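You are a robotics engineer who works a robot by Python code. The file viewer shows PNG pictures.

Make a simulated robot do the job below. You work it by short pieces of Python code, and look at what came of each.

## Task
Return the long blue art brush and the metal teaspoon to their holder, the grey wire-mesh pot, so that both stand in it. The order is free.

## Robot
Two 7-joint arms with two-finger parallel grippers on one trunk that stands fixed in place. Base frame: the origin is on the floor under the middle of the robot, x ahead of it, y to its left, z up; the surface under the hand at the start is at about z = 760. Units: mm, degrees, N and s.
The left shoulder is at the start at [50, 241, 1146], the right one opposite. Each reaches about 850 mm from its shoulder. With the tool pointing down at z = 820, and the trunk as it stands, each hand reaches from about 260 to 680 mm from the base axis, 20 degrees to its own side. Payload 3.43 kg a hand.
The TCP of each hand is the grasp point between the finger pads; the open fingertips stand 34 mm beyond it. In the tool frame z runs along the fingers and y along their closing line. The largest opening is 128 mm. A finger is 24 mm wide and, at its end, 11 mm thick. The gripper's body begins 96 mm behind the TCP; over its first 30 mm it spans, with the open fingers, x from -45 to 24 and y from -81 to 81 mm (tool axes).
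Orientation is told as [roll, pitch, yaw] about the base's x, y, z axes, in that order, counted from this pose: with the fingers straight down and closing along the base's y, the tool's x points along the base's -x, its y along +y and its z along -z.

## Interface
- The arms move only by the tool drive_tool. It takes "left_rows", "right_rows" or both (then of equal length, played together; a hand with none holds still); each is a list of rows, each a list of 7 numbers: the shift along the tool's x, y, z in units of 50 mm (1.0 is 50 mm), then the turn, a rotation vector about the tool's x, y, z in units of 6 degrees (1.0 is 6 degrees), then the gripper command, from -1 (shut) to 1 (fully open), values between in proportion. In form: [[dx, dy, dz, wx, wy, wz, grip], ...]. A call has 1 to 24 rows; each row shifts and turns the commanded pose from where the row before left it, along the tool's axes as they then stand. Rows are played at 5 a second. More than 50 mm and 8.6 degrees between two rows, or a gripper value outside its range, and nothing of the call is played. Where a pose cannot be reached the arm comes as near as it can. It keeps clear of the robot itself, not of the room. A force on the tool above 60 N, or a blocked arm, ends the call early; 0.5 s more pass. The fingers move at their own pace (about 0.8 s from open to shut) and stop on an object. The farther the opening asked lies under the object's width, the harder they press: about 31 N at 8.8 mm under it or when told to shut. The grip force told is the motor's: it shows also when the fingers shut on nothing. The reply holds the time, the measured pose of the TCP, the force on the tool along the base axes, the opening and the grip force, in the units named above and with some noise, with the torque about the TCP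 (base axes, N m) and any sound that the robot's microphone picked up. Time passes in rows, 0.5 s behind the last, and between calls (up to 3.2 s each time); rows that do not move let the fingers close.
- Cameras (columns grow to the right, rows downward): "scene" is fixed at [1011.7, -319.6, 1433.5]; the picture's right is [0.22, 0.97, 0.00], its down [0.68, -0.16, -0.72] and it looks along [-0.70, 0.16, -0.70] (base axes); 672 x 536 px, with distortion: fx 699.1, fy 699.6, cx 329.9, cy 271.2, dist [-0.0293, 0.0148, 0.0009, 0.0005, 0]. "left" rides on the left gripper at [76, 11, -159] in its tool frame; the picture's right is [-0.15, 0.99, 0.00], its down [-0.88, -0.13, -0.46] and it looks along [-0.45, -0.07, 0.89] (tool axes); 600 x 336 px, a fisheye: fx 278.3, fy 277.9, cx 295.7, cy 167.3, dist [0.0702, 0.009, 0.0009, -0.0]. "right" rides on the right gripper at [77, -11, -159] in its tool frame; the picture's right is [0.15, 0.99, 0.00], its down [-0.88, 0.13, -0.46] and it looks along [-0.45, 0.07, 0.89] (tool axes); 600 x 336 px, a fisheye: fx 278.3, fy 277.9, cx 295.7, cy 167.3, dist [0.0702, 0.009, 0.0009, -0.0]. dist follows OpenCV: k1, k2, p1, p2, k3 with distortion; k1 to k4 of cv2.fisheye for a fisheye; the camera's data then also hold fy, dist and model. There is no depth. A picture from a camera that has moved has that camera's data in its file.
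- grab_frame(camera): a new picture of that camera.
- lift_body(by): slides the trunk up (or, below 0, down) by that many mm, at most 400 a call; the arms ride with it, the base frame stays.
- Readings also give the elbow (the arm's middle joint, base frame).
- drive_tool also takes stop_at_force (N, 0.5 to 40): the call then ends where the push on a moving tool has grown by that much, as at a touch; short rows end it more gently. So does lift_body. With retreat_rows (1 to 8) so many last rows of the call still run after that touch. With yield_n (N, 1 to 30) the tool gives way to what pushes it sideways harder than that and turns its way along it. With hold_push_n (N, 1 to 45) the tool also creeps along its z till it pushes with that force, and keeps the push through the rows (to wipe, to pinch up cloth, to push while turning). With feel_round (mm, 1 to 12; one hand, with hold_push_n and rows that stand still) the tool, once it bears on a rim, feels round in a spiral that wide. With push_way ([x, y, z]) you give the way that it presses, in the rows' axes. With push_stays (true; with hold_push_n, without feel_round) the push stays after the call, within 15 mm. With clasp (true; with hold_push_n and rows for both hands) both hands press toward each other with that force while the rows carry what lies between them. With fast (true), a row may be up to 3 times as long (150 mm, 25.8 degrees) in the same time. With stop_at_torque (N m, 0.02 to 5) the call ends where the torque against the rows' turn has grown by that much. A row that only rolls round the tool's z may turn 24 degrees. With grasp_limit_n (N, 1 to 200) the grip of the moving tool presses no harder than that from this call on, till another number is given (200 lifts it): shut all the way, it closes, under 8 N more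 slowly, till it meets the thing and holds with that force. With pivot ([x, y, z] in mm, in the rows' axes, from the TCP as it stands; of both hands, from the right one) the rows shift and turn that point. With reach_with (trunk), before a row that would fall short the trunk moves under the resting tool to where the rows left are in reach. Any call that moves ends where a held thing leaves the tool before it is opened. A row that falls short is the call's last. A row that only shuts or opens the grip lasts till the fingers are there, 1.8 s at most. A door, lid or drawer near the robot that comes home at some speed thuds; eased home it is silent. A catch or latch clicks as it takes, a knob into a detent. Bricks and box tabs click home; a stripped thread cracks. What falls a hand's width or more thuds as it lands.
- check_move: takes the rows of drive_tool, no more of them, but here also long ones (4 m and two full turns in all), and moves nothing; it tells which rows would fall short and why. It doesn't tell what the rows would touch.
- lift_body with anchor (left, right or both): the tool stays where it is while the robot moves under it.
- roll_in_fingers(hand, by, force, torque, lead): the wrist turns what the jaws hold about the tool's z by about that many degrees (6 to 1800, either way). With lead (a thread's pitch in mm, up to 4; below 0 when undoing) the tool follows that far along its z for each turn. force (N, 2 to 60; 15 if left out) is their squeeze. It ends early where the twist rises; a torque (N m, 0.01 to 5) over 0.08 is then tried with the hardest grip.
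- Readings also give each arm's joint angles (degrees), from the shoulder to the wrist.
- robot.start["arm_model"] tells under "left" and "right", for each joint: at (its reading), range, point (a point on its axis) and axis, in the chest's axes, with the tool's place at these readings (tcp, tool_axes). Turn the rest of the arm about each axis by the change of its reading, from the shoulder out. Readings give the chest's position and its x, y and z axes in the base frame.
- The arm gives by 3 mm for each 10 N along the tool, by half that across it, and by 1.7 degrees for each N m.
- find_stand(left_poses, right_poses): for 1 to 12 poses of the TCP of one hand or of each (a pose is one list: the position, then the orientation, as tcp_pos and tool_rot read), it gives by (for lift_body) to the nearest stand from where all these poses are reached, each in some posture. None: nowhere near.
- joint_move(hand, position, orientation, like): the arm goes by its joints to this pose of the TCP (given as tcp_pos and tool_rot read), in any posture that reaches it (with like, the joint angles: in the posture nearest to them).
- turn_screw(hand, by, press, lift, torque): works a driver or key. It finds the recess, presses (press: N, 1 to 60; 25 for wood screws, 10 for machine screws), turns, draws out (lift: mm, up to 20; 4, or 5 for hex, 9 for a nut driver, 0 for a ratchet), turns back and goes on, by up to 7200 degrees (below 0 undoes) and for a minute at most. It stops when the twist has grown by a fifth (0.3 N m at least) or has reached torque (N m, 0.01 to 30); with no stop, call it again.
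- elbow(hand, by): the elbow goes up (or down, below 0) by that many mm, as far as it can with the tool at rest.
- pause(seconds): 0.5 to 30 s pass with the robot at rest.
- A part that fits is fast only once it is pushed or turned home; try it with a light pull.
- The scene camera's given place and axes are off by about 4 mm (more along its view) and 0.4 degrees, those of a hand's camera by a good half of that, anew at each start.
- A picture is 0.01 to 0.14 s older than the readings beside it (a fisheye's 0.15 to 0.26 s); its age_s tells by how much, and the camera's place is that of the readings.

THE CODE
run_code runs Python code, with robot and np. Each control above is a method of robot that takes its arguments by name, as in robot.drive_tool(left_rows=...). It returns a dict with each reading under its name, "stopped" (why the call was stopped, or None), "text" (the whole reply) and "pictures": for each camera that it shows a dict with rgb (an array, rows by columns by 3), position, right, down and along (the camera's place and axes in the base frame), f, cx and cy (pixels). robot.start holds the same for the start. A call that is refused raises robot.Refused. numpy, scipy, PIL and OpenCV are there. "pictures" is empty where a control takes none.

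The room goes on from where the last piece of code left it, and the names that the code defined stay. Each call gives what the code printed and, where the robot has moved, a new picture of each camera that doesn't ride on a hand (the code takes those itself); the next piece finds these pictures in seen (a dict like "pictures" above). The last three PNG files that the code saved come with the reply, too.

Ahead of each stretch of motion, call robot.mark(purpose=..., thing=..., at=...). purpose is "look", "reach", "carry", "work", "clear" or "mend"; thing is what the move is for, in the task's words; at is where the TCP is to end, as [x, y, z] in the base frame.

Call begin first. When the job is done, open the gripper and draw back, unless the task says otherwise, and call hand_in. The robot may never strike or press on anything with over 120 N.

Request:
begin()

```text
The code runs in /workdir/runs/start0.
clock: 0.0
left_tcp_pos: [505.9, 53.4, 1026.1]
left_tool_rot: [-0.1, 0.1, -0.1]
left_force: [0.5, -0.2, -0.6]
left_ft_torque: [0.01, -0.03, -0.02]
left_width: 127.8
left_finger_force: 0.0
left_joint angles: [93.0, 13.7, -72.3, 75.7, -91.7, 108.6, -117.8]
left_elbow: [354.5, 296.5, 1169.0]
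right_tcp_pos: [444.5, -417.3, 1083.4]
right_tool_rot: [0.0, 0.0, 0.0]
right_force: [-0.3, 0.1, 0.6]
right_ft_torque: [0.02, -0.02, 0.01]
right_width: 128.5
right_finger_force: 0.0
right_joint angles: [-28.5, 124.9, 34.2, 88.1, 120.2, -91.4, 17.2]
right_elbow: [153.3, -489.9, 1301.6]
trunk travel left (down, up): [-317.0, 84.0]
chest position: [0.3, 0.7, 1145.3]
chest axes: [[1.0, 0.0002, 0.0], [-0.0002, 1.0, 0.0], [0.0, 0.0, 1.0]]
at 0 s; pictures: scene
```

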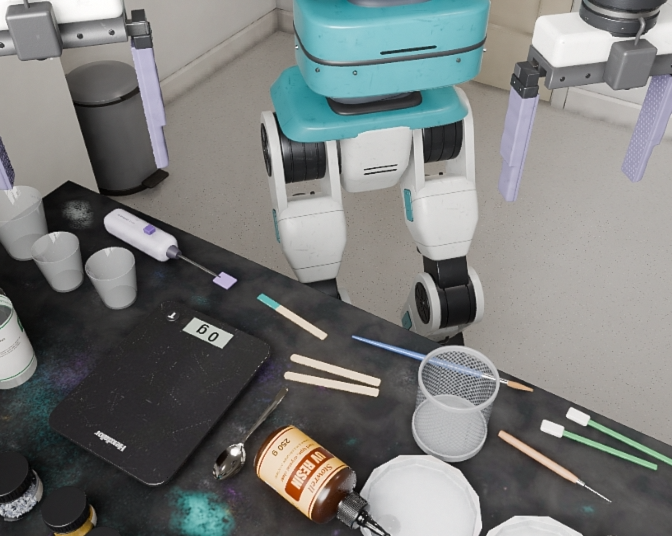

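```python
from PIL import Image
import cv2
P={}
for c in ['scene','left','right']:
    r=robot.grab_frame(camera=c)
    print(r.keys())
    p=r['pictures'][c]; P[c]=p
    print({k:v for k,v in p.items() if k!='rgb'})
    im=Image.fromarray(p['rgb']); im=im.resize((im.width*2,im.height*2),Image.LANCZOS); im.save(c+'.png')
print(robot.start['arm_model'])
```

```text
dict_keys(['stopped', 'text', 'taken', 'pictures'])
{'position': array([1011.7, -319.6, 1433.5]), 'right': array([0.2243, 0.9745, 0.    ]), 'down': array([ 0.678 , -0.1561, -0.7183]), 'along': array([-0.7   ,  0.1611, -0.6958]), 'f': 699.1, 'cx': 329.9, 'cy': 271.2, 'fy': 699.6, 'dist': array([-0.0293,  0.0148,  0.0009,  0.0005,  0.    ]), 'model': 'radial', 'age_s': 0.109}
dict_keys(['stopped', 'text', 'taken', 'pictures'])
{'position': array([ 428.1,   64. , 1185.4]), 'right': array([1.450e-01, 9.895e-01, 4.000e-04]), 'down': array([ 0.8805, -0.1292,  0.4561]), 'along': array([ 0.4513, -0.0657, -0.8899]), 'f': 278.3, 'cx': 295.7, 'cy': 167.3, 'fy': 277.9, 'dist': array([ 0.0702,  0.009 ,  0.0009, -0.    ]), 'model': 'fisheye', 'age_s': 0.234}
dict_keys(['stopped', 'text', 'taken', 'pictures'])
{'position': array([ 369.7, -428.7, 1244. ]), 'right': array([-0.1449,  0.9894,  0.    ]), 'down': array([0.8797, 0.1288, 0.4578]), 'along': array([ 0.4529,  0.0664, -0.8891]), 'f': 278.3, 'cx': 295.7, 'cy': 167.3, 'fy': 277.9, 'dist': array([ 0.0702,  0.009 ,  0.0009, -0.    ]), 'model': 'fisheye', 'age_s': 0.158}
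{'left': {'at': [92.99, 13.67, -72.27, 75.71, -91.75, 108.58, -117.79], 'range': [[-66.0, 170.0], [-23.0, 147.0], [-147.0, 147.0], [2.0, 144.0], [-164.0, 164.0], [-115.0, 115.0], [-172.0, 172.0]], 'point': [[50.0, 176.7, 0.0], [50.0, 241.1, 0.0], [140.2, 263.1, 4.7], [355.0, 295.9, 22.0], [415.2, 224.6, 52.0], [505.4, 53.5, 117.0], [505.4, 53.5, 62.0]], 'axis': [[0.0, -1.0, 0.0], [-0.0522, 0.0, 0.9986], [-0.9703, -0.2364, -0.0507], [0.1216, -0.296, -0.9474], [-0.442, 0.8385, -0.3187], [0.8846, 0.4663, 0.0], [0.0, 0.0, 1.0]], 'slides': [False, False, False, False, False, False, False], 'tcp': [505.4, 53.5, -119.0], 'tool_axes': [[-1.0, -0.0002, 0.0], [-0.0002, 1.0, 0.0], [0.0, 0.0, -1.0]]}, 'right': {'at': [-28.53, 124.95, 34.15, 88.14, 120.17, -91.42, 17.21], 'range': [[-66.0, 170.0], [-23.0, 147.0], [-147.0, 147.0], [2.0, 144.0], [-164.0, 164.0], [-115.0, 115.0], [-172.0, 172.0]], 'point': [[50.0, -176.8, 0.0], [50.0, -241.2, 0.0], [75.4, -317.4, 46.8], [153.8, -488.8, 156.2], [250.3, -477.1, 168.7], [445.2, -416.9, 173.8], [445.2, -417.0, 118.8]], 'axis': [[0.0, -1.0, 0.0], [-0.8785, 0.0, 0.4777], [0.2736, -0.8197, 0.5033], [-0.1692, 0.474, 0.8641], [0.9552, 0.2949, 0.0253], [0.295, -0.9555, 0.0004], [0.0005, -0.0002, -1.0]], 'slides': [False, False, False, False, False, False, False], 'tcp': [445.3, -417.0, -62.2], 'tool_axes': [[-1.0, 0.001, -0.0005], [0.001, 1.0, -0.0002], [0.0005, -0.0002, -1.0]]}}
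at 0 s; pictures: scene.png, left.png, right.png
```

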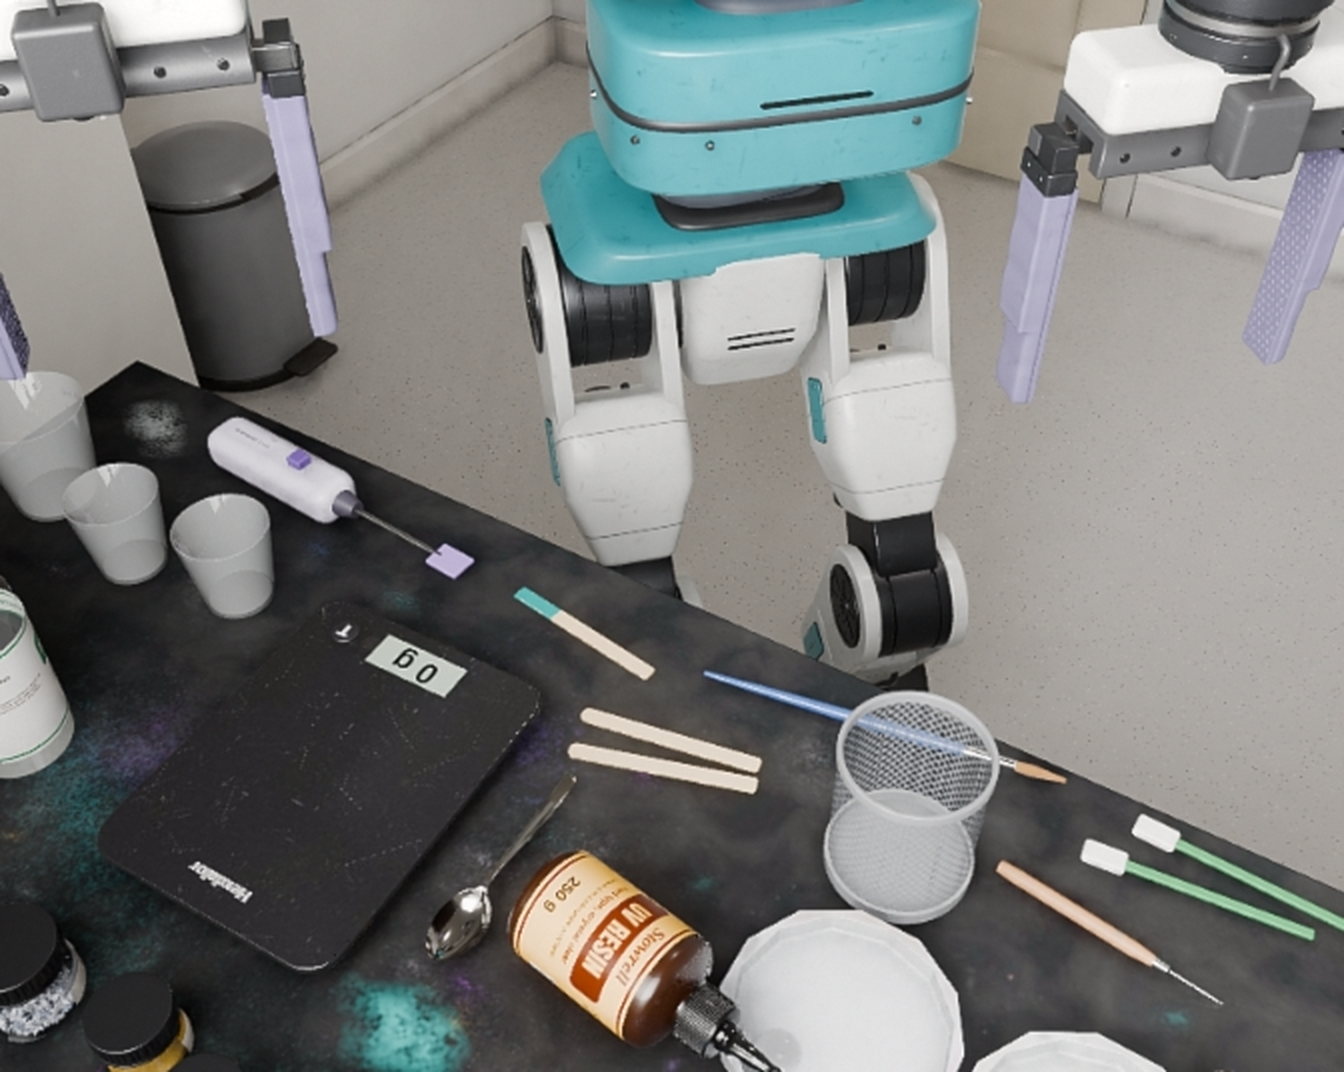

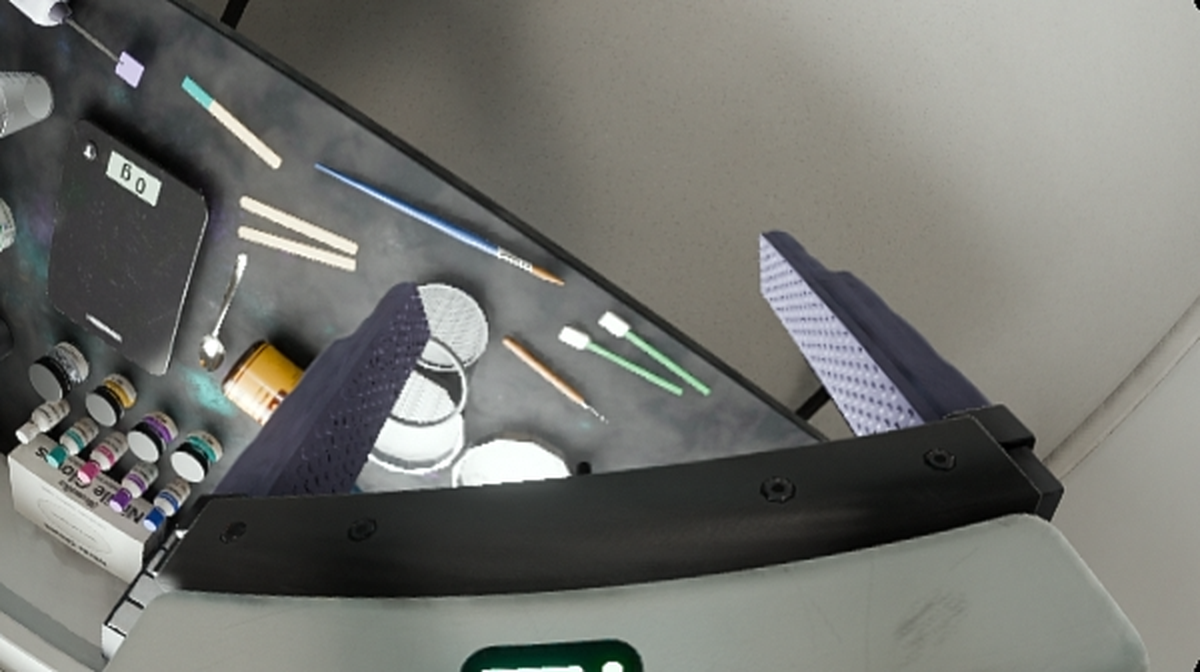

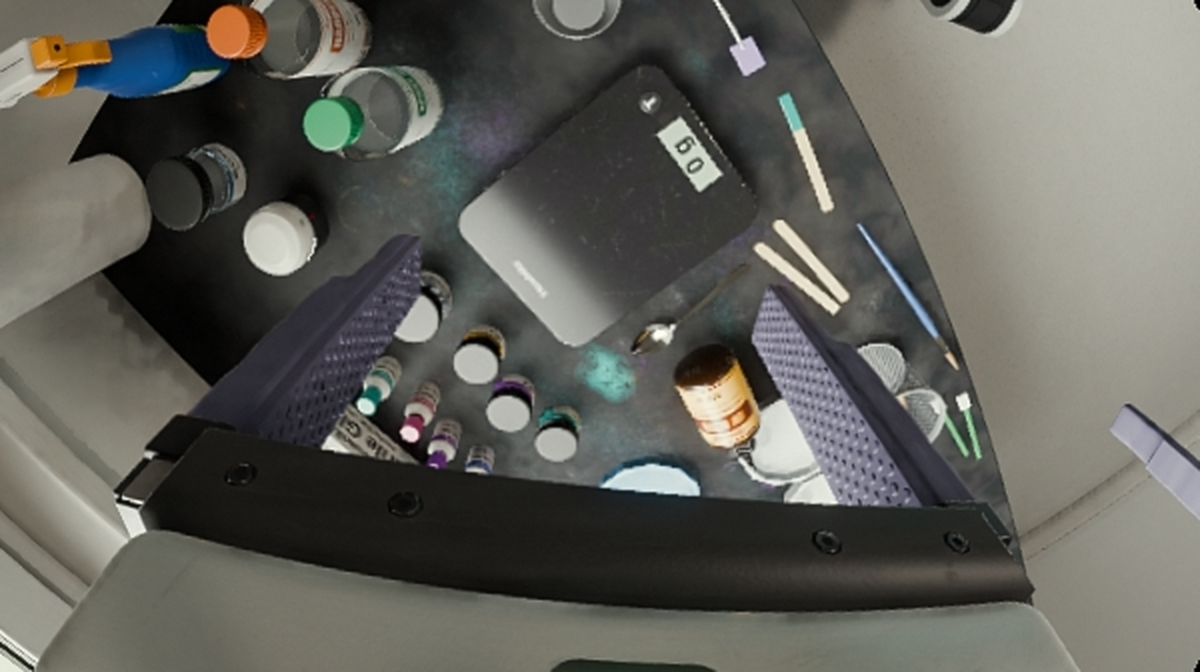

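```python
from scipy.spatial.transform import Rotation as Rot
def K_(p): return np.array([[p['f'],0,p['cx']],[0,p['fy'],p['cy']],[0,0,1.]])
def ray(p,u,v):
    pt=np.array([[[u,v]]],float)
    if p['model']=='fisheye': n=cv2.fisheye.undistortPoints(pt,K_(p),np.array(p['dist'],float))[0,0]
    else: n=cv2.undistortPoints(pt,K_(p),np.array(p['dist'],float))[0,0]
    d=n[0]*np.array(p['right'])+n[1]*np.array(p['down'])+np.array(p['along'])
    return np.array(p['position'],float),d/np.linalg.norm(d)
def onz(p,u,v,z):
    o,d=ray(p,u,v); return o+d*(z-o[2])/d[2]
def proj(p,X):
    X=np.atleast_2d(np.array(X,float))-p['position']
    C=np.stack([X@p['right'],X@p['down'],X@p['along']],1)
    if p['model']=='fisheye':
        uv,_=cv2.fisheye.projectPoints(C[None],np.zeros(3),np.zeros(3),K_(p),np.array(p['dist'],float))
    else:
        uv,_=cv2.projectPoints(C,np.zeros(3),np.zeros(3),K_(p),np.array(p['dist'],float))
    return uv.reshape(-1,2)
def tri(obs):
    A=np.zeros((3,3));b=np.zeros(3);rs=[]
    for p,u,v in obs:
        o,d=ray(p,u,v);M=np.eye(3)-np.outer(d,d);A+=M;b+=M@o;rs.append((o,M))
    X=np.linalg.solve(A,b)
    return X,[round(float(np.linalg.norm(M@(X-o))),1) for o,M in rs]
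def crop(p,box,s,name,pts=None,gain=None):
    a=p['rgb']
    if gain: a=(255*(a/255.)**gain).astype(np.uint8)
    im=Image.fromarray(a).crop(box); im=im.resize((im.width*s,im.height*s),Image.BICUBIC)
    a=np.array(im)
    x0,y0,x1,y1=box
    for x in range((x0//10+1)*10,x1,10):
        X=int((x-x0+.5)*s); cv2.line(a,(X,0),(X,8),(255,255,0),1)
        if x%20==0: cv2.putText(a,str(x),(X-12,20),0,.4,(255,255,0),1)
    for y in range((y0//10+1)*10,y1,10):
        Y=int((y-y0+.5)*s); cv2.line(a,(0,Y),(8,Y),(255,255,0),1)
        if y%20==0: cv2.putText(a,str(y),(10,Y+4),0,.4,(255,255,0),1)
    if pts is not None:
        for u,v in pts: cv2.circle(a,(int((u-x0+.5)*s),int((v-y0+.5)*s)),2,(255,0,0),-1)
    Image.fromarray(a).save(name)
np.set_printoptions(precision=1,suppress=True)
crop(P['scene'],(340,320,550,480),6,'a.png')
crop(P['scene'],(180,340,360,500),6,'b.png',gain=.7)
crop(P['left'],(80,60,300,250),5,'c.png')
```

```text
at 0 s; pictures: a.png, b.png, c.png
```

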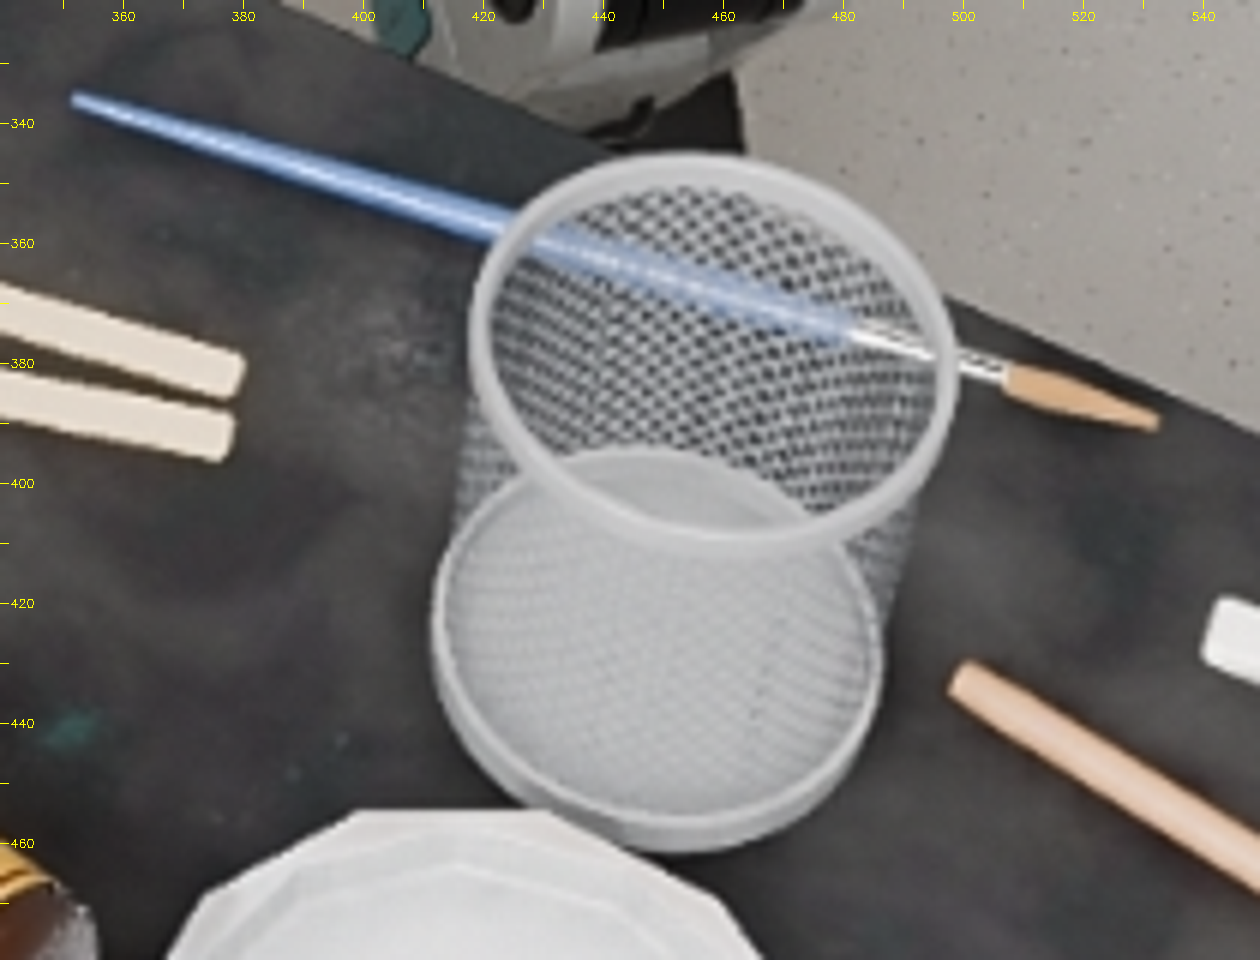

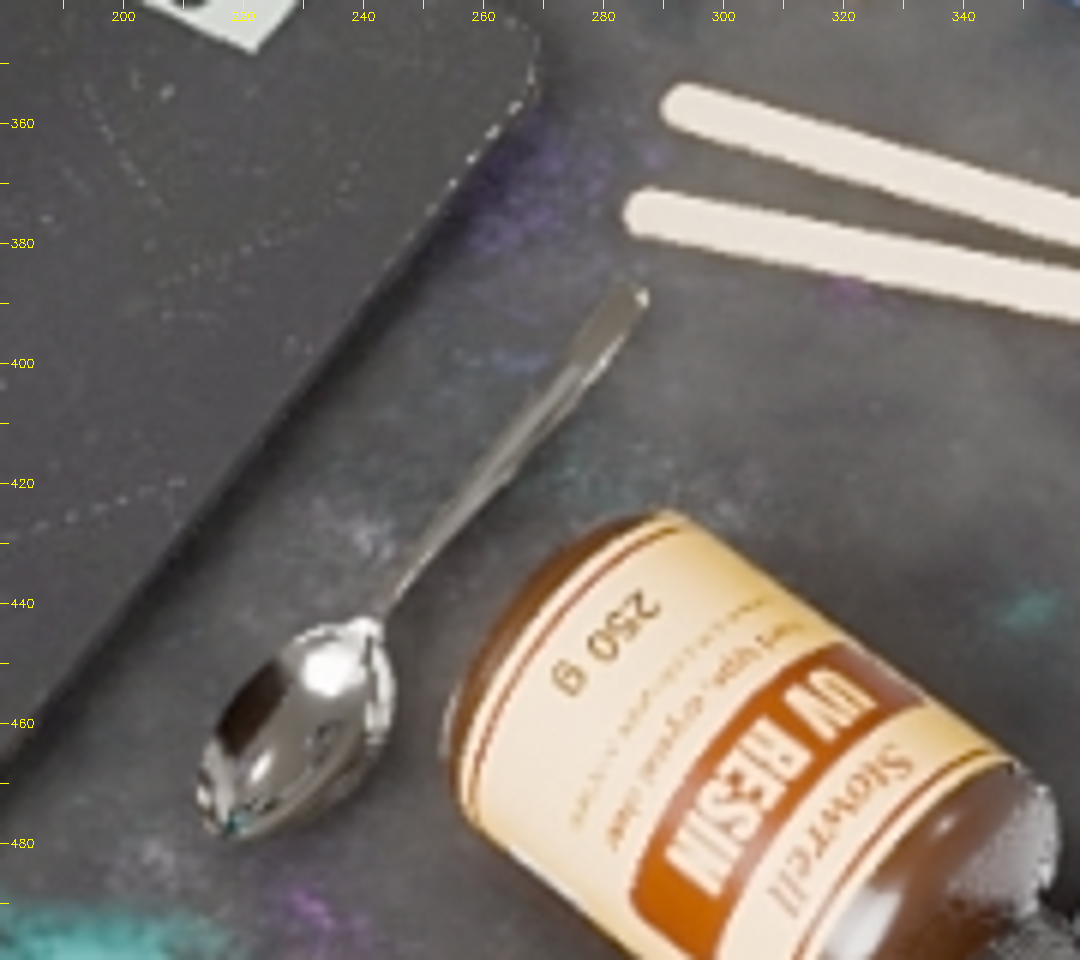

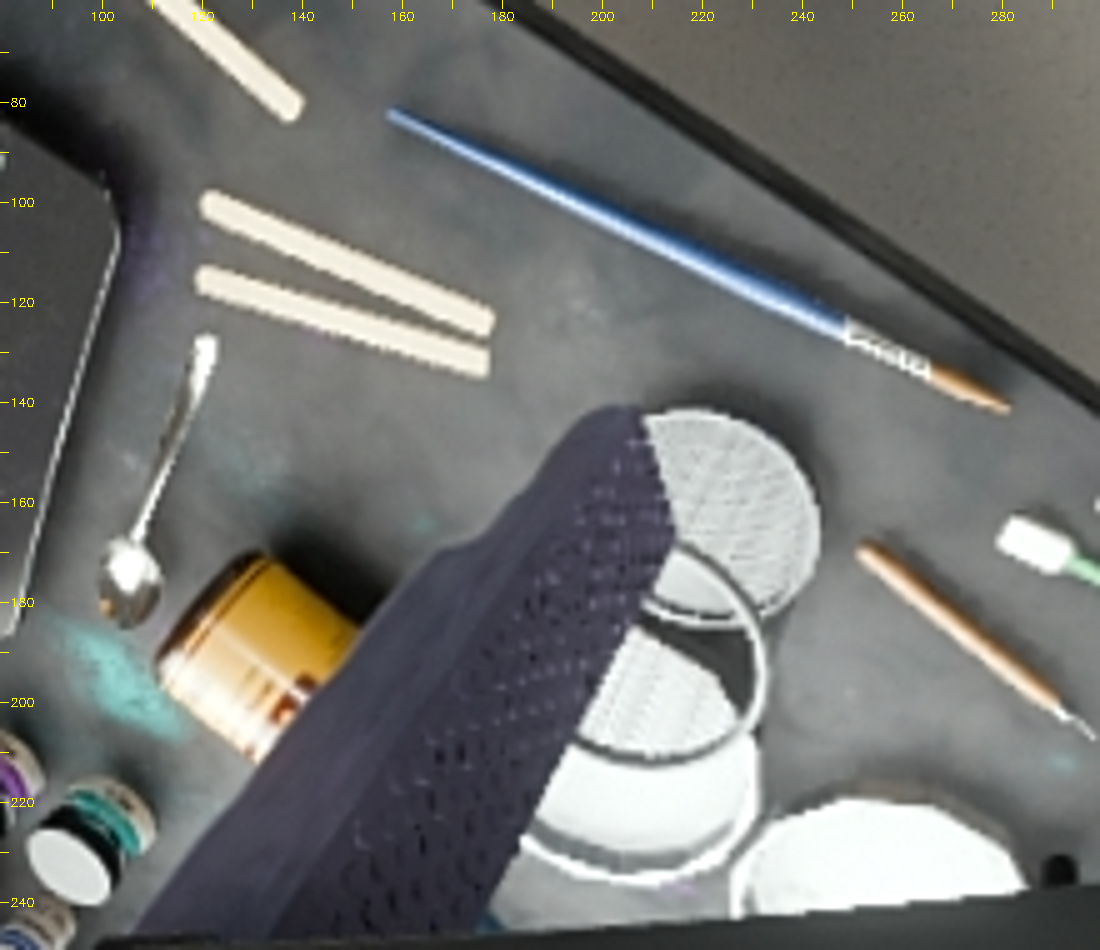

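```python
S,L,R=P['scene'],P['left'],P['right']
crop(R,(290,90,500,240),6,'a.png',gain=.7)
print('brush butt',tri([(S,351.3,335.8),(L,157,82),(R,428.7,111.5)]))
print('brush tip',tri([(S,532.8,390),(L,281.7,141.4),(R,478.5,184)]))
print('ferrule start',tri([(S,481.5,374.5),(L,248.7,125.3)]))
print('ferrule end',tri([(S,507,382),(L,265.5,133.7)]))
print('spoon end',tri([(S,286,387.3),(L,121,126.7),(R,374,132.5)]))
print('spoon tip',tri([(S,215.5,478.5),(L,103.5,185),(R,315.5,176)]))
print('stick',tri([(S,283.3,374.7),(L,118.5,114.7),(R,377.3,122)]))
print('stick',tri([(S,289.6,356),(L,119.5,99),(R,387.5,110.5)]))
print('dot tool',tri([(S,499,432),(L,251.5,169)]))
# ortho
def ortho(p,z,x0,x1,y0,y1,s):
    xs=np.arange(x1,x0,-1/s); ys=np.arange(y1,y0,-1/s)
    X,Y=np.meshgrid(xs,ys,indexing='ij')
    uv=proj(p,np.stack([X.ravel(),Y.ravel(),np.full(X.size,z)],1)).reshape(X.shape+(2,)).astype(np.float32)
    a=cv2.remap(p['rgb'],uv[...,0],uv[...,1],cv2.INTER_CUBIC)
    a=(255*(a/255.)**.7).astype(np.uint8)
    for x in range((x0//20+1)*20,x1,20):
        r=int((x1-x)*s); cv2.line(a,(0,r),(8,r),(255,255,0),1); cv2.putText(a,str(x),(10,r+4),0,.35,(255,255,0),1)
        for y in range((y0//20+1)*20,y1,20):
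            c=int((y1-y)*s); a[r,c]=(255,255,0)
    for y in range((y0//20+1)*20,y1,20):
        c=int((y1-y)*s); cv2.line(a,(c,0),(c,8),(255,255,0),1); cv2.putText(a,str(y),(c-14,20),0,.35,(255,255,0),1)
    return a
Image.fromarray(ortho(S,762,350,680,-350,60,3)).save('b.png')
Image.fromarray(ortho(R,762,350,680,-350,60,3)).save('c.png')
```

```text
brush butt (array([ 459.4, -163.9,  765.4]), [1.0, 1.4, 1.5])
brush tip (array([591.1,  18. , 770.6]), [1.0, 2.0, 2.1])
ferrule start (array([554.7, -29.6, 768.4]), [0.1, 0.1])
ferrule end (array([572.6,  -5.3, 769.7]), [0.2, 0.2])
spoon end (array([ 518.7, -259.2,  765.4]), [0.2, 1.5, 1.5])
spoon tip (array([ 622.6, -352.2,  771.1]), [0.9, 1.2, 1.2])
stick (array([ 497.8, -258. ,  762.8]), [0.6, 2.0, 2.0])
stick (array([ 472.2, -244.9,  763.6]), [1.1, 2.5, 2.6])
dot tool (array([632.8, -41. , 767.6]), [1.0, 1.0])
at 0 s; pictures: a.png, b.png, c.png
```

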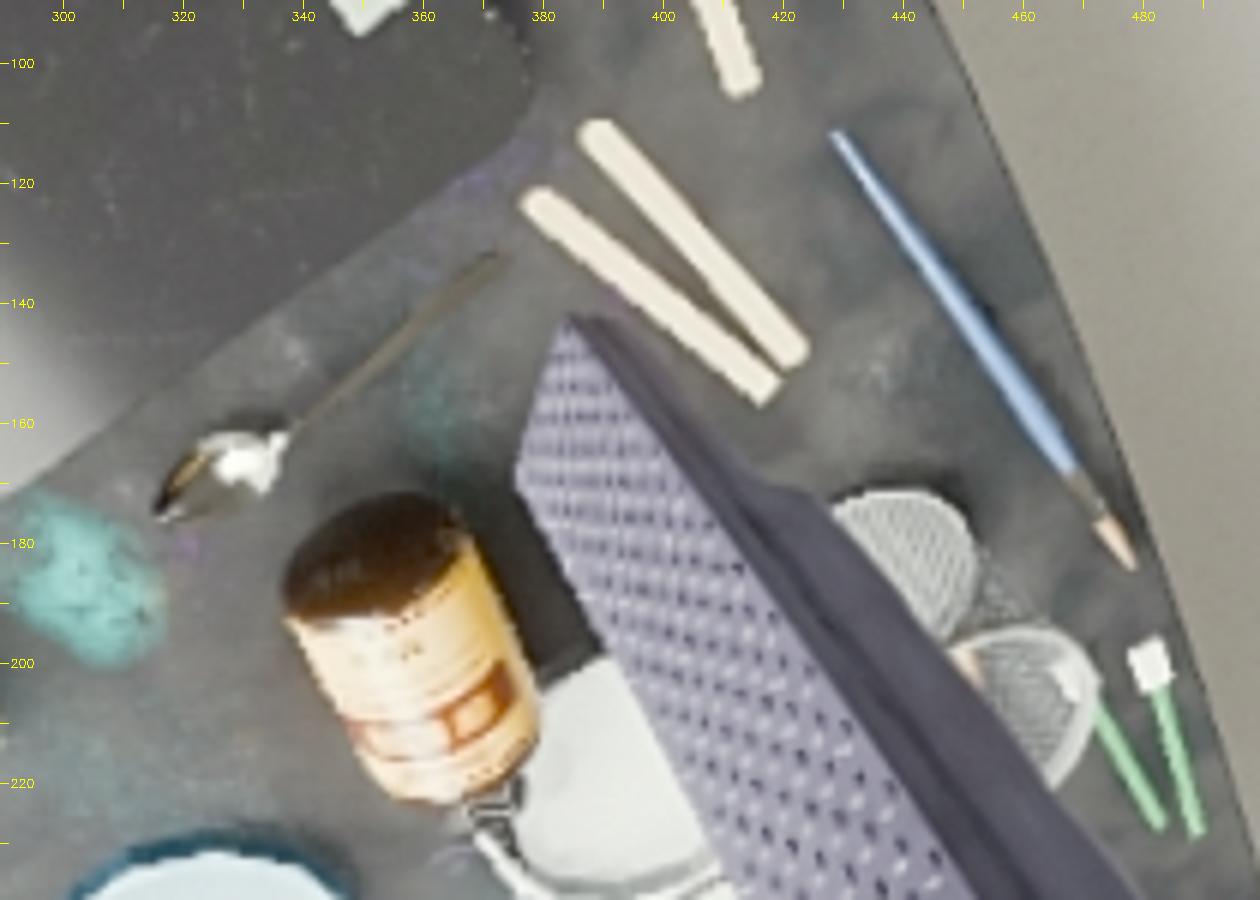

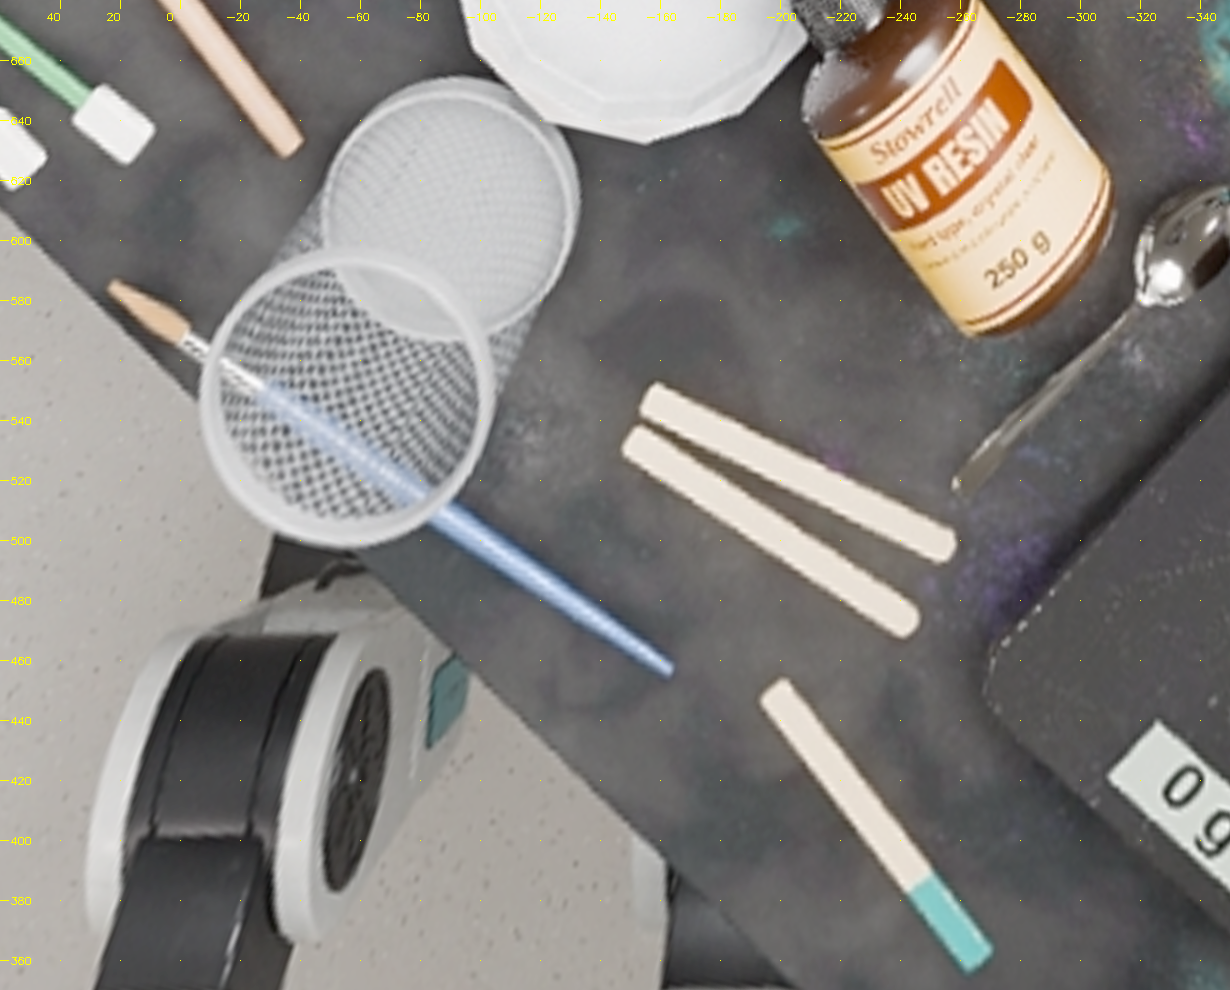

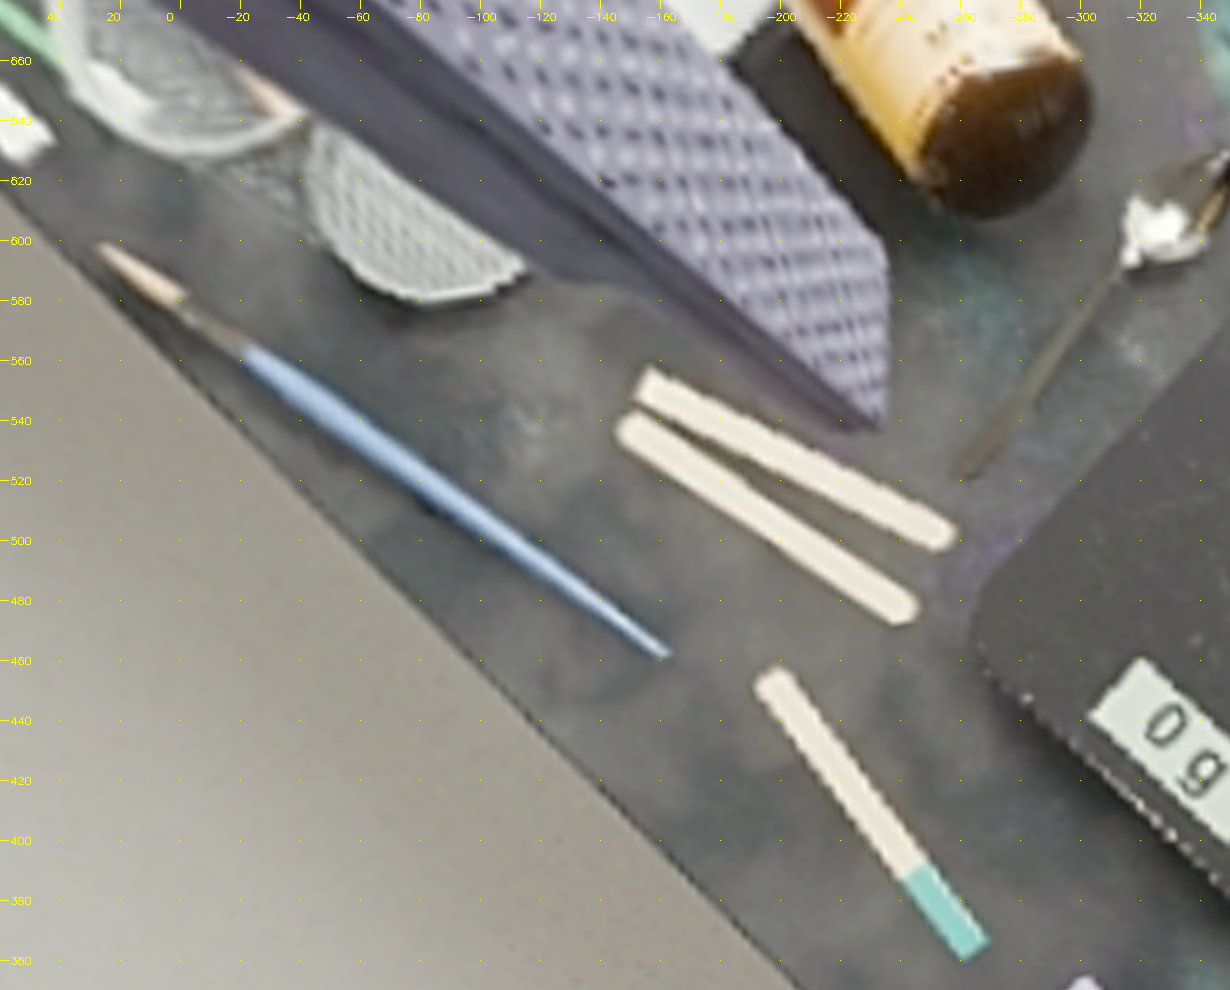

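```python
from scipy.optimize import least_squares
def px(x,y,box,s): return (box[0]+x/s-.5,box[1]+y/s-.5)
bS=(340,320);bL=(80,60);bR=(290,90)
rimS=[px(x,y,bS,6) for x,y in [(480,330),(520,222),(600,174),(690,160),(800,185),(900,260),(947,370),(905,485),(840,527),(750,540),(640,515),(540,450)]]
rimL=[px(x,y,bL,5) for x,y in [(680,548),(725,580),(755,630),(761,675),(742,725),(700,752),(650,761),(600,750)]]
rimR=[px(x,y,bR,6) for x,y in [(960,645),(1020,632),(1070,648),(1091,690),(1078,745),(1052,780)]]
def res(q):
    r=[]
    for p,pts in[(S,rimS),(L,rimL),(R,rimR)]:
        for u,v in pts:
            X=onz(p,u,v,q[2]); r.append(np.hypot(X[0]-q[0],X[1]-q[1])-q[3])
    return r
o=least_squares(res,[613,-90,853,41]);print(o.x,o.fun)
pot=o.x
t=np.linspace(0,2*np.pi,40)
def circ(c,r,z): return np.stack([c[0]+r*np.cos(t),c[1]+r*np.sin(t),np.full(len(t),z)],1)
crop(S,(390,320,520,480),6,'a.png',pts=np.vstack([proj(S,circ(pot,pot[3],pot[2])),proj(S,circ(pot,42,761))]))
T=np.array([505.9,53.4,1026.1])
pts=[T+[x,y,z] for x in(12,) for y in(-64,-75,-84) for z in(-34,0,30,60,90)]
crop(S,(480,40,560,220),6,'b.png',pts=proj(S,pts))
T=np.array([444.5,-417.3,1083.4])
pts=[T+[x,y,z] for x in(12,) for y in(64,75,84) for z in(-34,0,30,60,90)]
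crop(S,(110,0,190,180),6,'c.png',pts=proj(S,pts))
```

```text
[613.5 -92.1 858.1  38.7] [ 1.8  2.   1.6  1.5  0.7 -0.2  0.1  1.6  2.2  1.8  0.9  0.9  1.7  1.3
 -0.2 -1.2 -1.7 -2.8 -2.5 -2.4 -2.3 -3.9 -3.1 -1.1  1.1  2.3]
at 0 s; pictures: a.png, b.png, c.png
```

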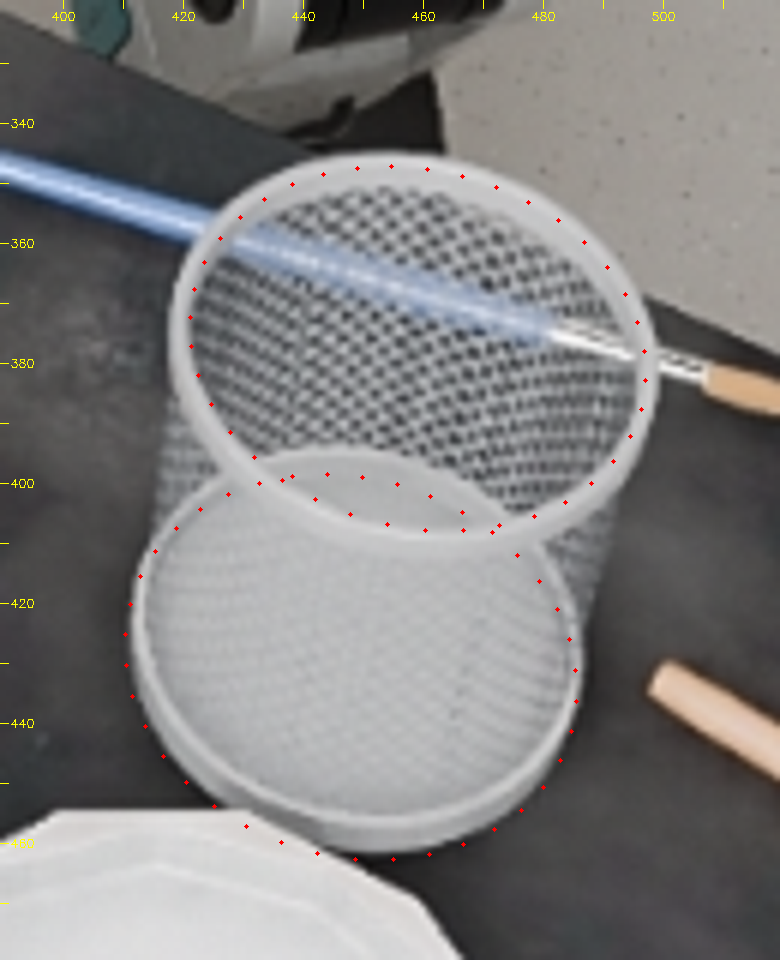

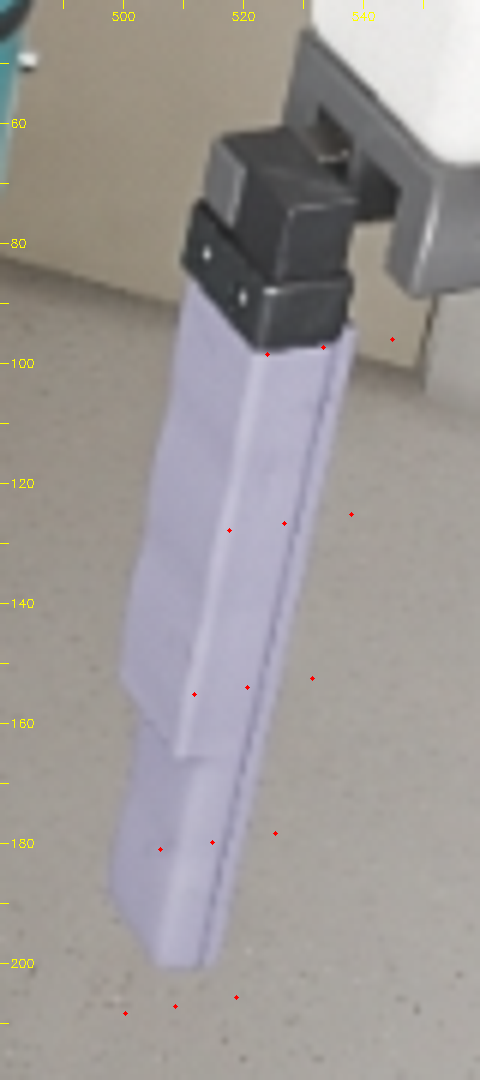

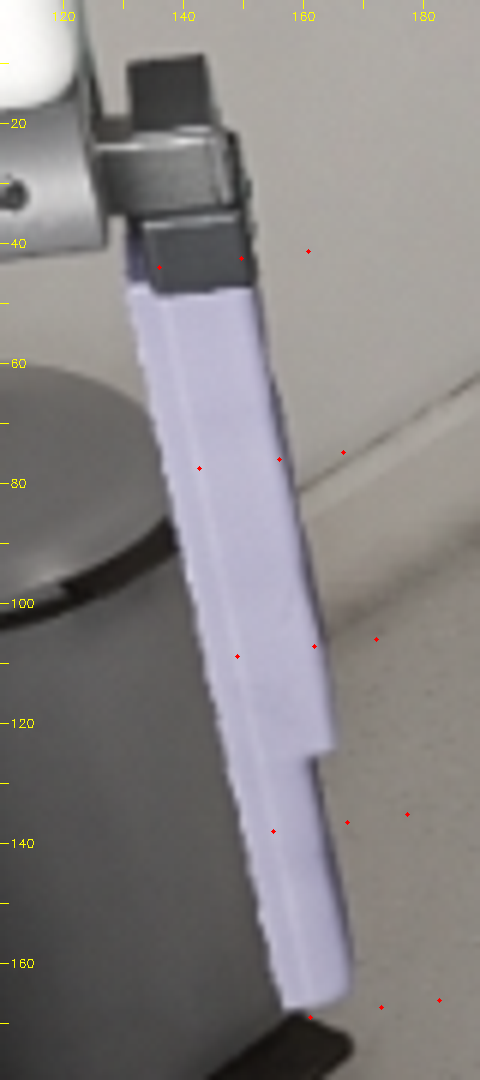

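```python
from scipy.spatial.transform import Slerp
R0=np.diag([-1.,1,-1])
def Rrpy(r): return Rot.from_euler('xyz',r,degrees=True).as_matrix()@R0
def rpy(Rm): return Rot.from_matrix(Rm@R0).as_euler('xyz',degrees=True)
def rv(ax,deg): ax=np.array(ax,float); return Rot.from_rotvec(ax/np.linalg.norm(ax)*np.radians(deg)).as_matrix()
AM=robot.start['arm_model']
print([k for k in robot.start])
def fk(h,q,chest=np.array([.3,.7,1145.3])):
    m=AM[h];Rm=np.eye(3);tt=np.zeros(3);el=None
    for i in range(7):
        Ri=rv(m['axis'][i],q[i]-m['at'][i]);p=np.array(m['point'][i])
        if i==3: el=Rm@p+tt+chest
        tt=tt+Rm@(p-Ri@p);Rm=Rm@Ri
    return Rm@np.array(m['tcp'])+tt+chest,Rm@np.array(m['tool_axes']).T,el
def ik(h,p,Rm,q0):
    rg=np.array(AM[h]['range'])
    def f(q):
        a,b,_=fk(h,q)
        return np.r_[a-p,200*Rot.from_matrix(b@Rm.T).as_rotvec(),.02*(q-q0)]
    o=least_squares(f,np.clip(q0,rg[:,0]+.1,rg[:,1]-.1),bounds=(rg[:,0],rg[:,1]))
    return o.x,np.linalg.norm(o.fun[:6])
def rows_from(p,Rm,poses,grips):
    rows=[]
    if np.isscalar(grips): grips=[grips]*len(poses)
    for (p2,R2),g in zip(poses,grips):
        d=Rm.T@(p2-p)/50; w=np.degrees(Rot.from_matrix(Rm.T@R2).as_rotvec())/6
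        rows.append([*map(float,d),*map(float,w),float(g)]);p,Rm=p2,R2
    return rows
def G(w): return w/64-1
def ease(s): return .5*s+.5*(3*s*s-2*s**3)
def bez(pts,s):
    pts=[np.array(p,float) for p in pts]
    while len(pts)>1: pts=[a*(1-s)+b*s for a,b in zip(pts[:-1],pts[1:])]
    return pts[0]
def slerp(A,B,s): return A@Rot.from_rotvec(Rot.from_matrix(A.T@B).as_rotvec()*s).as_matrix()
def path(pts,A,B,n,r0=0,r1=1):
    out=[]
    for i in range(1,n+1):
        s=i/n
        out.append((bez(pts,ease(s)),slerp(A,B,ease(np.clip((s-r0)/(r1-r0),0,1)))))
    return out
def sim(h,poses,q,every=4):
    for i,(p,Rm) in enumerate(poses):
        q,e=ik(h,p,Rm,q)
        if i%every==every-1 or i==len(poses)-1: print(i,p,q,round(e,1),fk(h,q)[2])
    return q
def pose(r,h): return np.array(r[h+'_tcp_pos'],float),Rrpy(r[h+'_tool_rot'])
last=robot.start
p0,Ra=pose(last,'right')
Rs=Rrpy([0,0,-42]); ps=np.array([533,-271,796.])
q=sim('right',path([p0,ps+[0,0,150],ps],Ra,Rs,12),np.array(AM['right']['at']))
for psi in (90,60,30):
    print('psi',psi)
    Re=rv([0,0,1],psi-180)@rv([0,1,0],70)@R0
    foot=np.array([613,-91,764.]); pe=foot-Re@np.array([-120,0,26])
    print(Re[:,2],Re[:,0])
    sim('right',path([ps,ps+[0,0,200],pe+[0,0,130]],Rs,Re,16)+[(pe,Re)],q)
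print('left')
p0,Ra=pose(last,'left')
Rb=Rrpy([0,0,54]); pb=np.array([540,-52,796.])
q=sim('left',path([p0,pb+[0,0,150],pb],Ra,Rb,12),np.array(AM['left']['at']))
for psi in (20,0,-30):
    print('psi',psi)
    Re=rv([0,0,1],psi)@rv([0,1,0],-70)@R0
    foot=np.array([613,-91,764.]); pe=foot-Re@np.array([138,0,30])
    print(Re[:,2],Re[:,0])
    sim('left',path([pb,pb+[0,0,200],pe+[0,0,130]],Rb,Re,16)+[(pe,Re)],q)
```

```text
['stopped', 'text', 'clock', 'left_tcp_pos', 'left_tool_rot', 'left_force', 'left_ft_torque', 'left_width', 'left_finger_force', 'left_joint angles', 'left_elbow', 'right_tcp_pos', 'right_tool_rot', 'right_force', 'right_ft_torque', 'right_width', 'right_finger_force', 'right_joint angles', 'right_elbow', 'trunk travel left (down, up)', 'chest position', 'chest axes', 'pictures', 'arm_model']
3 [ 489.2 -343.4 1000.9] [-42.5 135.1  35.2  89.9 122.7 -75.4  37.3] 0.0 [ 216.2 -451.2 1302. ]
7 [ 525.2 -283.8  883.8] [-59.8 147.   34.7  84.8 123.3 -59.   59.3] 0.0 [ 288.7 -399.7 1264.8]
11 [ 533. -271.  796.] [-66.  147.   30.4  88.6 118.1 -43.2  75.9] 27.0 [ 299.9 -400.8 1237.5]
psi 90
[-0.   0.9 -0.3] [-0.   0.3  0.9]
3 [ 536.3 -262.9  869.8] [-66.  147.   35.2  73.8 142.  -60.4  63.3] 1.7 [ 300.2 -399.6 1238.6]
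7 [ 553.  -221.8  950.9] [-66.  146.3  38.8  62.5 164.  -73.1  64.2] 3.3 [ 298.7 -401.8 1238.8]
11 [ 583.8 -146.2 1000.2] [-66.  140.8  52.3  72.6 164.  -61.1  86.3] 43.4 [ 283.8 -424.3 1235.8]
15 [ 613.   -74.4 1015.7] [-66.  142.9  56.7  80.2 164.  -43.5 103.5] 77.6 [ 289.8 -414.2 1239.9]
16 [613.  -74.4 885.7] [-66.  147.   43.7  88.8 164.  -26.8 101.1] 121.3 [ 300.6 -397.7 1240.9]
psi 60
[ 0.5  0.8 -0.3] [0.2 0.3 0.9]
3 [ 536.6 -263.   869.8] [-64.8 143.8  35.8  78.4 139.1 -55.3  69.8] 0.0 [ 289.7 -414.2 1240. ]
7 [ 555.1 -222.4  950.9] [-62.9 135.7  43.2  78.  155.  -56.   79.2] 0.0 [ 262.8 -447.3 1237.6]
11 [ 589.1 -147.6 1000.2] [-66.  132.3  52.   86.7 164.  -36.8  96.4] 8.9 [ 256.7 -459.  1223.7]
15 [ 621.3  -76.6 1015.7] [-66.  138.6  53.3  94.8 164.  -11.3 117. ] 31.2 [ 277.4 -433.3 1233.3]
16 [621.3 -76.6 885.7] [-66.  147.   30.6 101.4 109.4  20.6 172. ] 64.7 [ 299.9 -400.7 1237.5]
psi 30
[ 0.8  0.5 -0.3] [0.3 0.2 0.9]
3 [ 536.9 -263.2  869.8] [-62.5 141.   34.9  84.2 135.  -48.6  77.7] 0.0 [ 277.9 -426.8 1245.1]
7 [ 556.6 -223.9  950.9] [-55.1 130.3  37.   93.7 146.1 -35.6  96.4] 0.0 [ 231.5 -469.  1252.4]
11 [ 592.9 -151.4 1000.2] [-52.8 134.6  34.9 106.  158.8  -0.7 117.8] 0.0 [ 240.1 -453.2 1268.6]
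15 [ 627.4  -82.7 1015.7] [-60.1 147.   39.1 107.5 164.   28.7 136.7] 10.0 [ 289.3 -398.7 1265. ]
16 [627.4 -82.7 885.7] [-66.  147.   32.9 106.3 153.8  27.3 144.1] 57.6 [ 300.1 -400.2 1238.1]
left
3 [523.1   0.2 972.5] [  89.2    4.3  -75.8   65.5  -96.6  102.4 -103.7] 0.0 [ 360.9  245.7 1146. ]
7 [537.  -42.7 878.8] [  81.6   -4.8  -80.3   52.6 -102.9   93.   -85.7] 0.0 [ 354.7  196.2 1103.5]
11 [540. -52. 796.] [  74.2   -9.3  -83.4   43.  -107.3   84.8  -73.8] 0.0 [ 342.2  172.  1065.1]
psi 20
[ 0.9  0.3 -0.3] [-0.3 -0.1 -0.9]
3 [543.7 -53.3 870.6] [  82.3   -8.2  -87.    57.3 -112.8   91.6  -66.9] 0.0 [ 351.8  178.1 1105.8]
7 [562.7 -60.1 955.5] [  92.4  -11.9  -92.8   63.7 -120.8   97.   -67.4] 0.0 [ 349.3  158.3 1156.7]
11 [ 597.7  -72.6 1011.8] [  98.4  -16.6 -101.4   63.4 -131.    95.3  -71.8] 0.0 [ 339.2  134.3 1183.8]
15 [ 630.9  -84.5 1033.9] [  99.3  -20.  -109.6   59.8 -139.7   90.2  -74.2] 0.0 [ 332.5  117.9 1184.6]
16 [630.9 -84.5 903.9] [  79.8  -23.  -113.    49.4 -154.9   86.1  -69.6] 0.0 [ 322.7  103.8 1088.1]
psi 0
[ 0.9  0.  -0.3] [-0.3  0.  -0.9]
3 [543.8 -53.6 870.6] [  82.    -5.4  -86.8   62.1 -113.6   89.6  -68.2] 0.0 [ 354.2  192.8 1103.6]
7 [563.  -61.8 955.5] [  91.9   -5.1  -92.1   75.  -123.4   91.5  -70.3] 0.0 [ 357.2  194.5 1154.5]
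11 [ 598.4  -76.8 1011.8] [  98.2   -5.2  -99.9   80.8 -136.9   85.9  -75.3] 0.0 [ 354.6  194.2 1185.6]
15 [ 632.   -91.  1033.9] [  99.9   -5.4 -107.1   80.6 -149.2   77.9  -77.3] 0.0 [ 353.6  193.9 1192.3]
16 [632.  -91.  903.9] [  86.    -9.4 -116.8   72.4 -160.7   74.3  -67.4] 0.0 [ 351.9  173.4 1115.3]
psi -30
[ 0.8 -0.5 -0.3] [-0.3  0.2 -0.9]
3 [543.7 -54.  870.6] [  81.2   -1.4  -86.2   68.2 -114.4   86.1  -71.2] 0.0 [ 356.3  214.5 1099.4]
7 [562.4 -64.1 955.5] [  89.7    4.7  -90.1   87.2 -126.7   81.2  -78.3] 0.0 [ 360.9  247.6 1143.9]
11 [ 596.8  -82.8 1011.8] [  93.7   10.7  -95.5   95.  -143.4   65.6  -89.6] 0.0 [ 358.1  279.8 1163.5]
15 [ 629.5 -100.5 1033.9] [  93.1   13.8  -99.2   92.2 -158.    47.7  -96.7] 0.0 [ 355.8  296.4 1158.6]
16 [ 629.5 -100.5  903.9] [ 109.8  -14.4 -147.    83.2 -164.    41.5  -38.2] 22.2 [ 336.   154.4 1230.5]
at 0 s; pictures: none, as the robot has not moved
```

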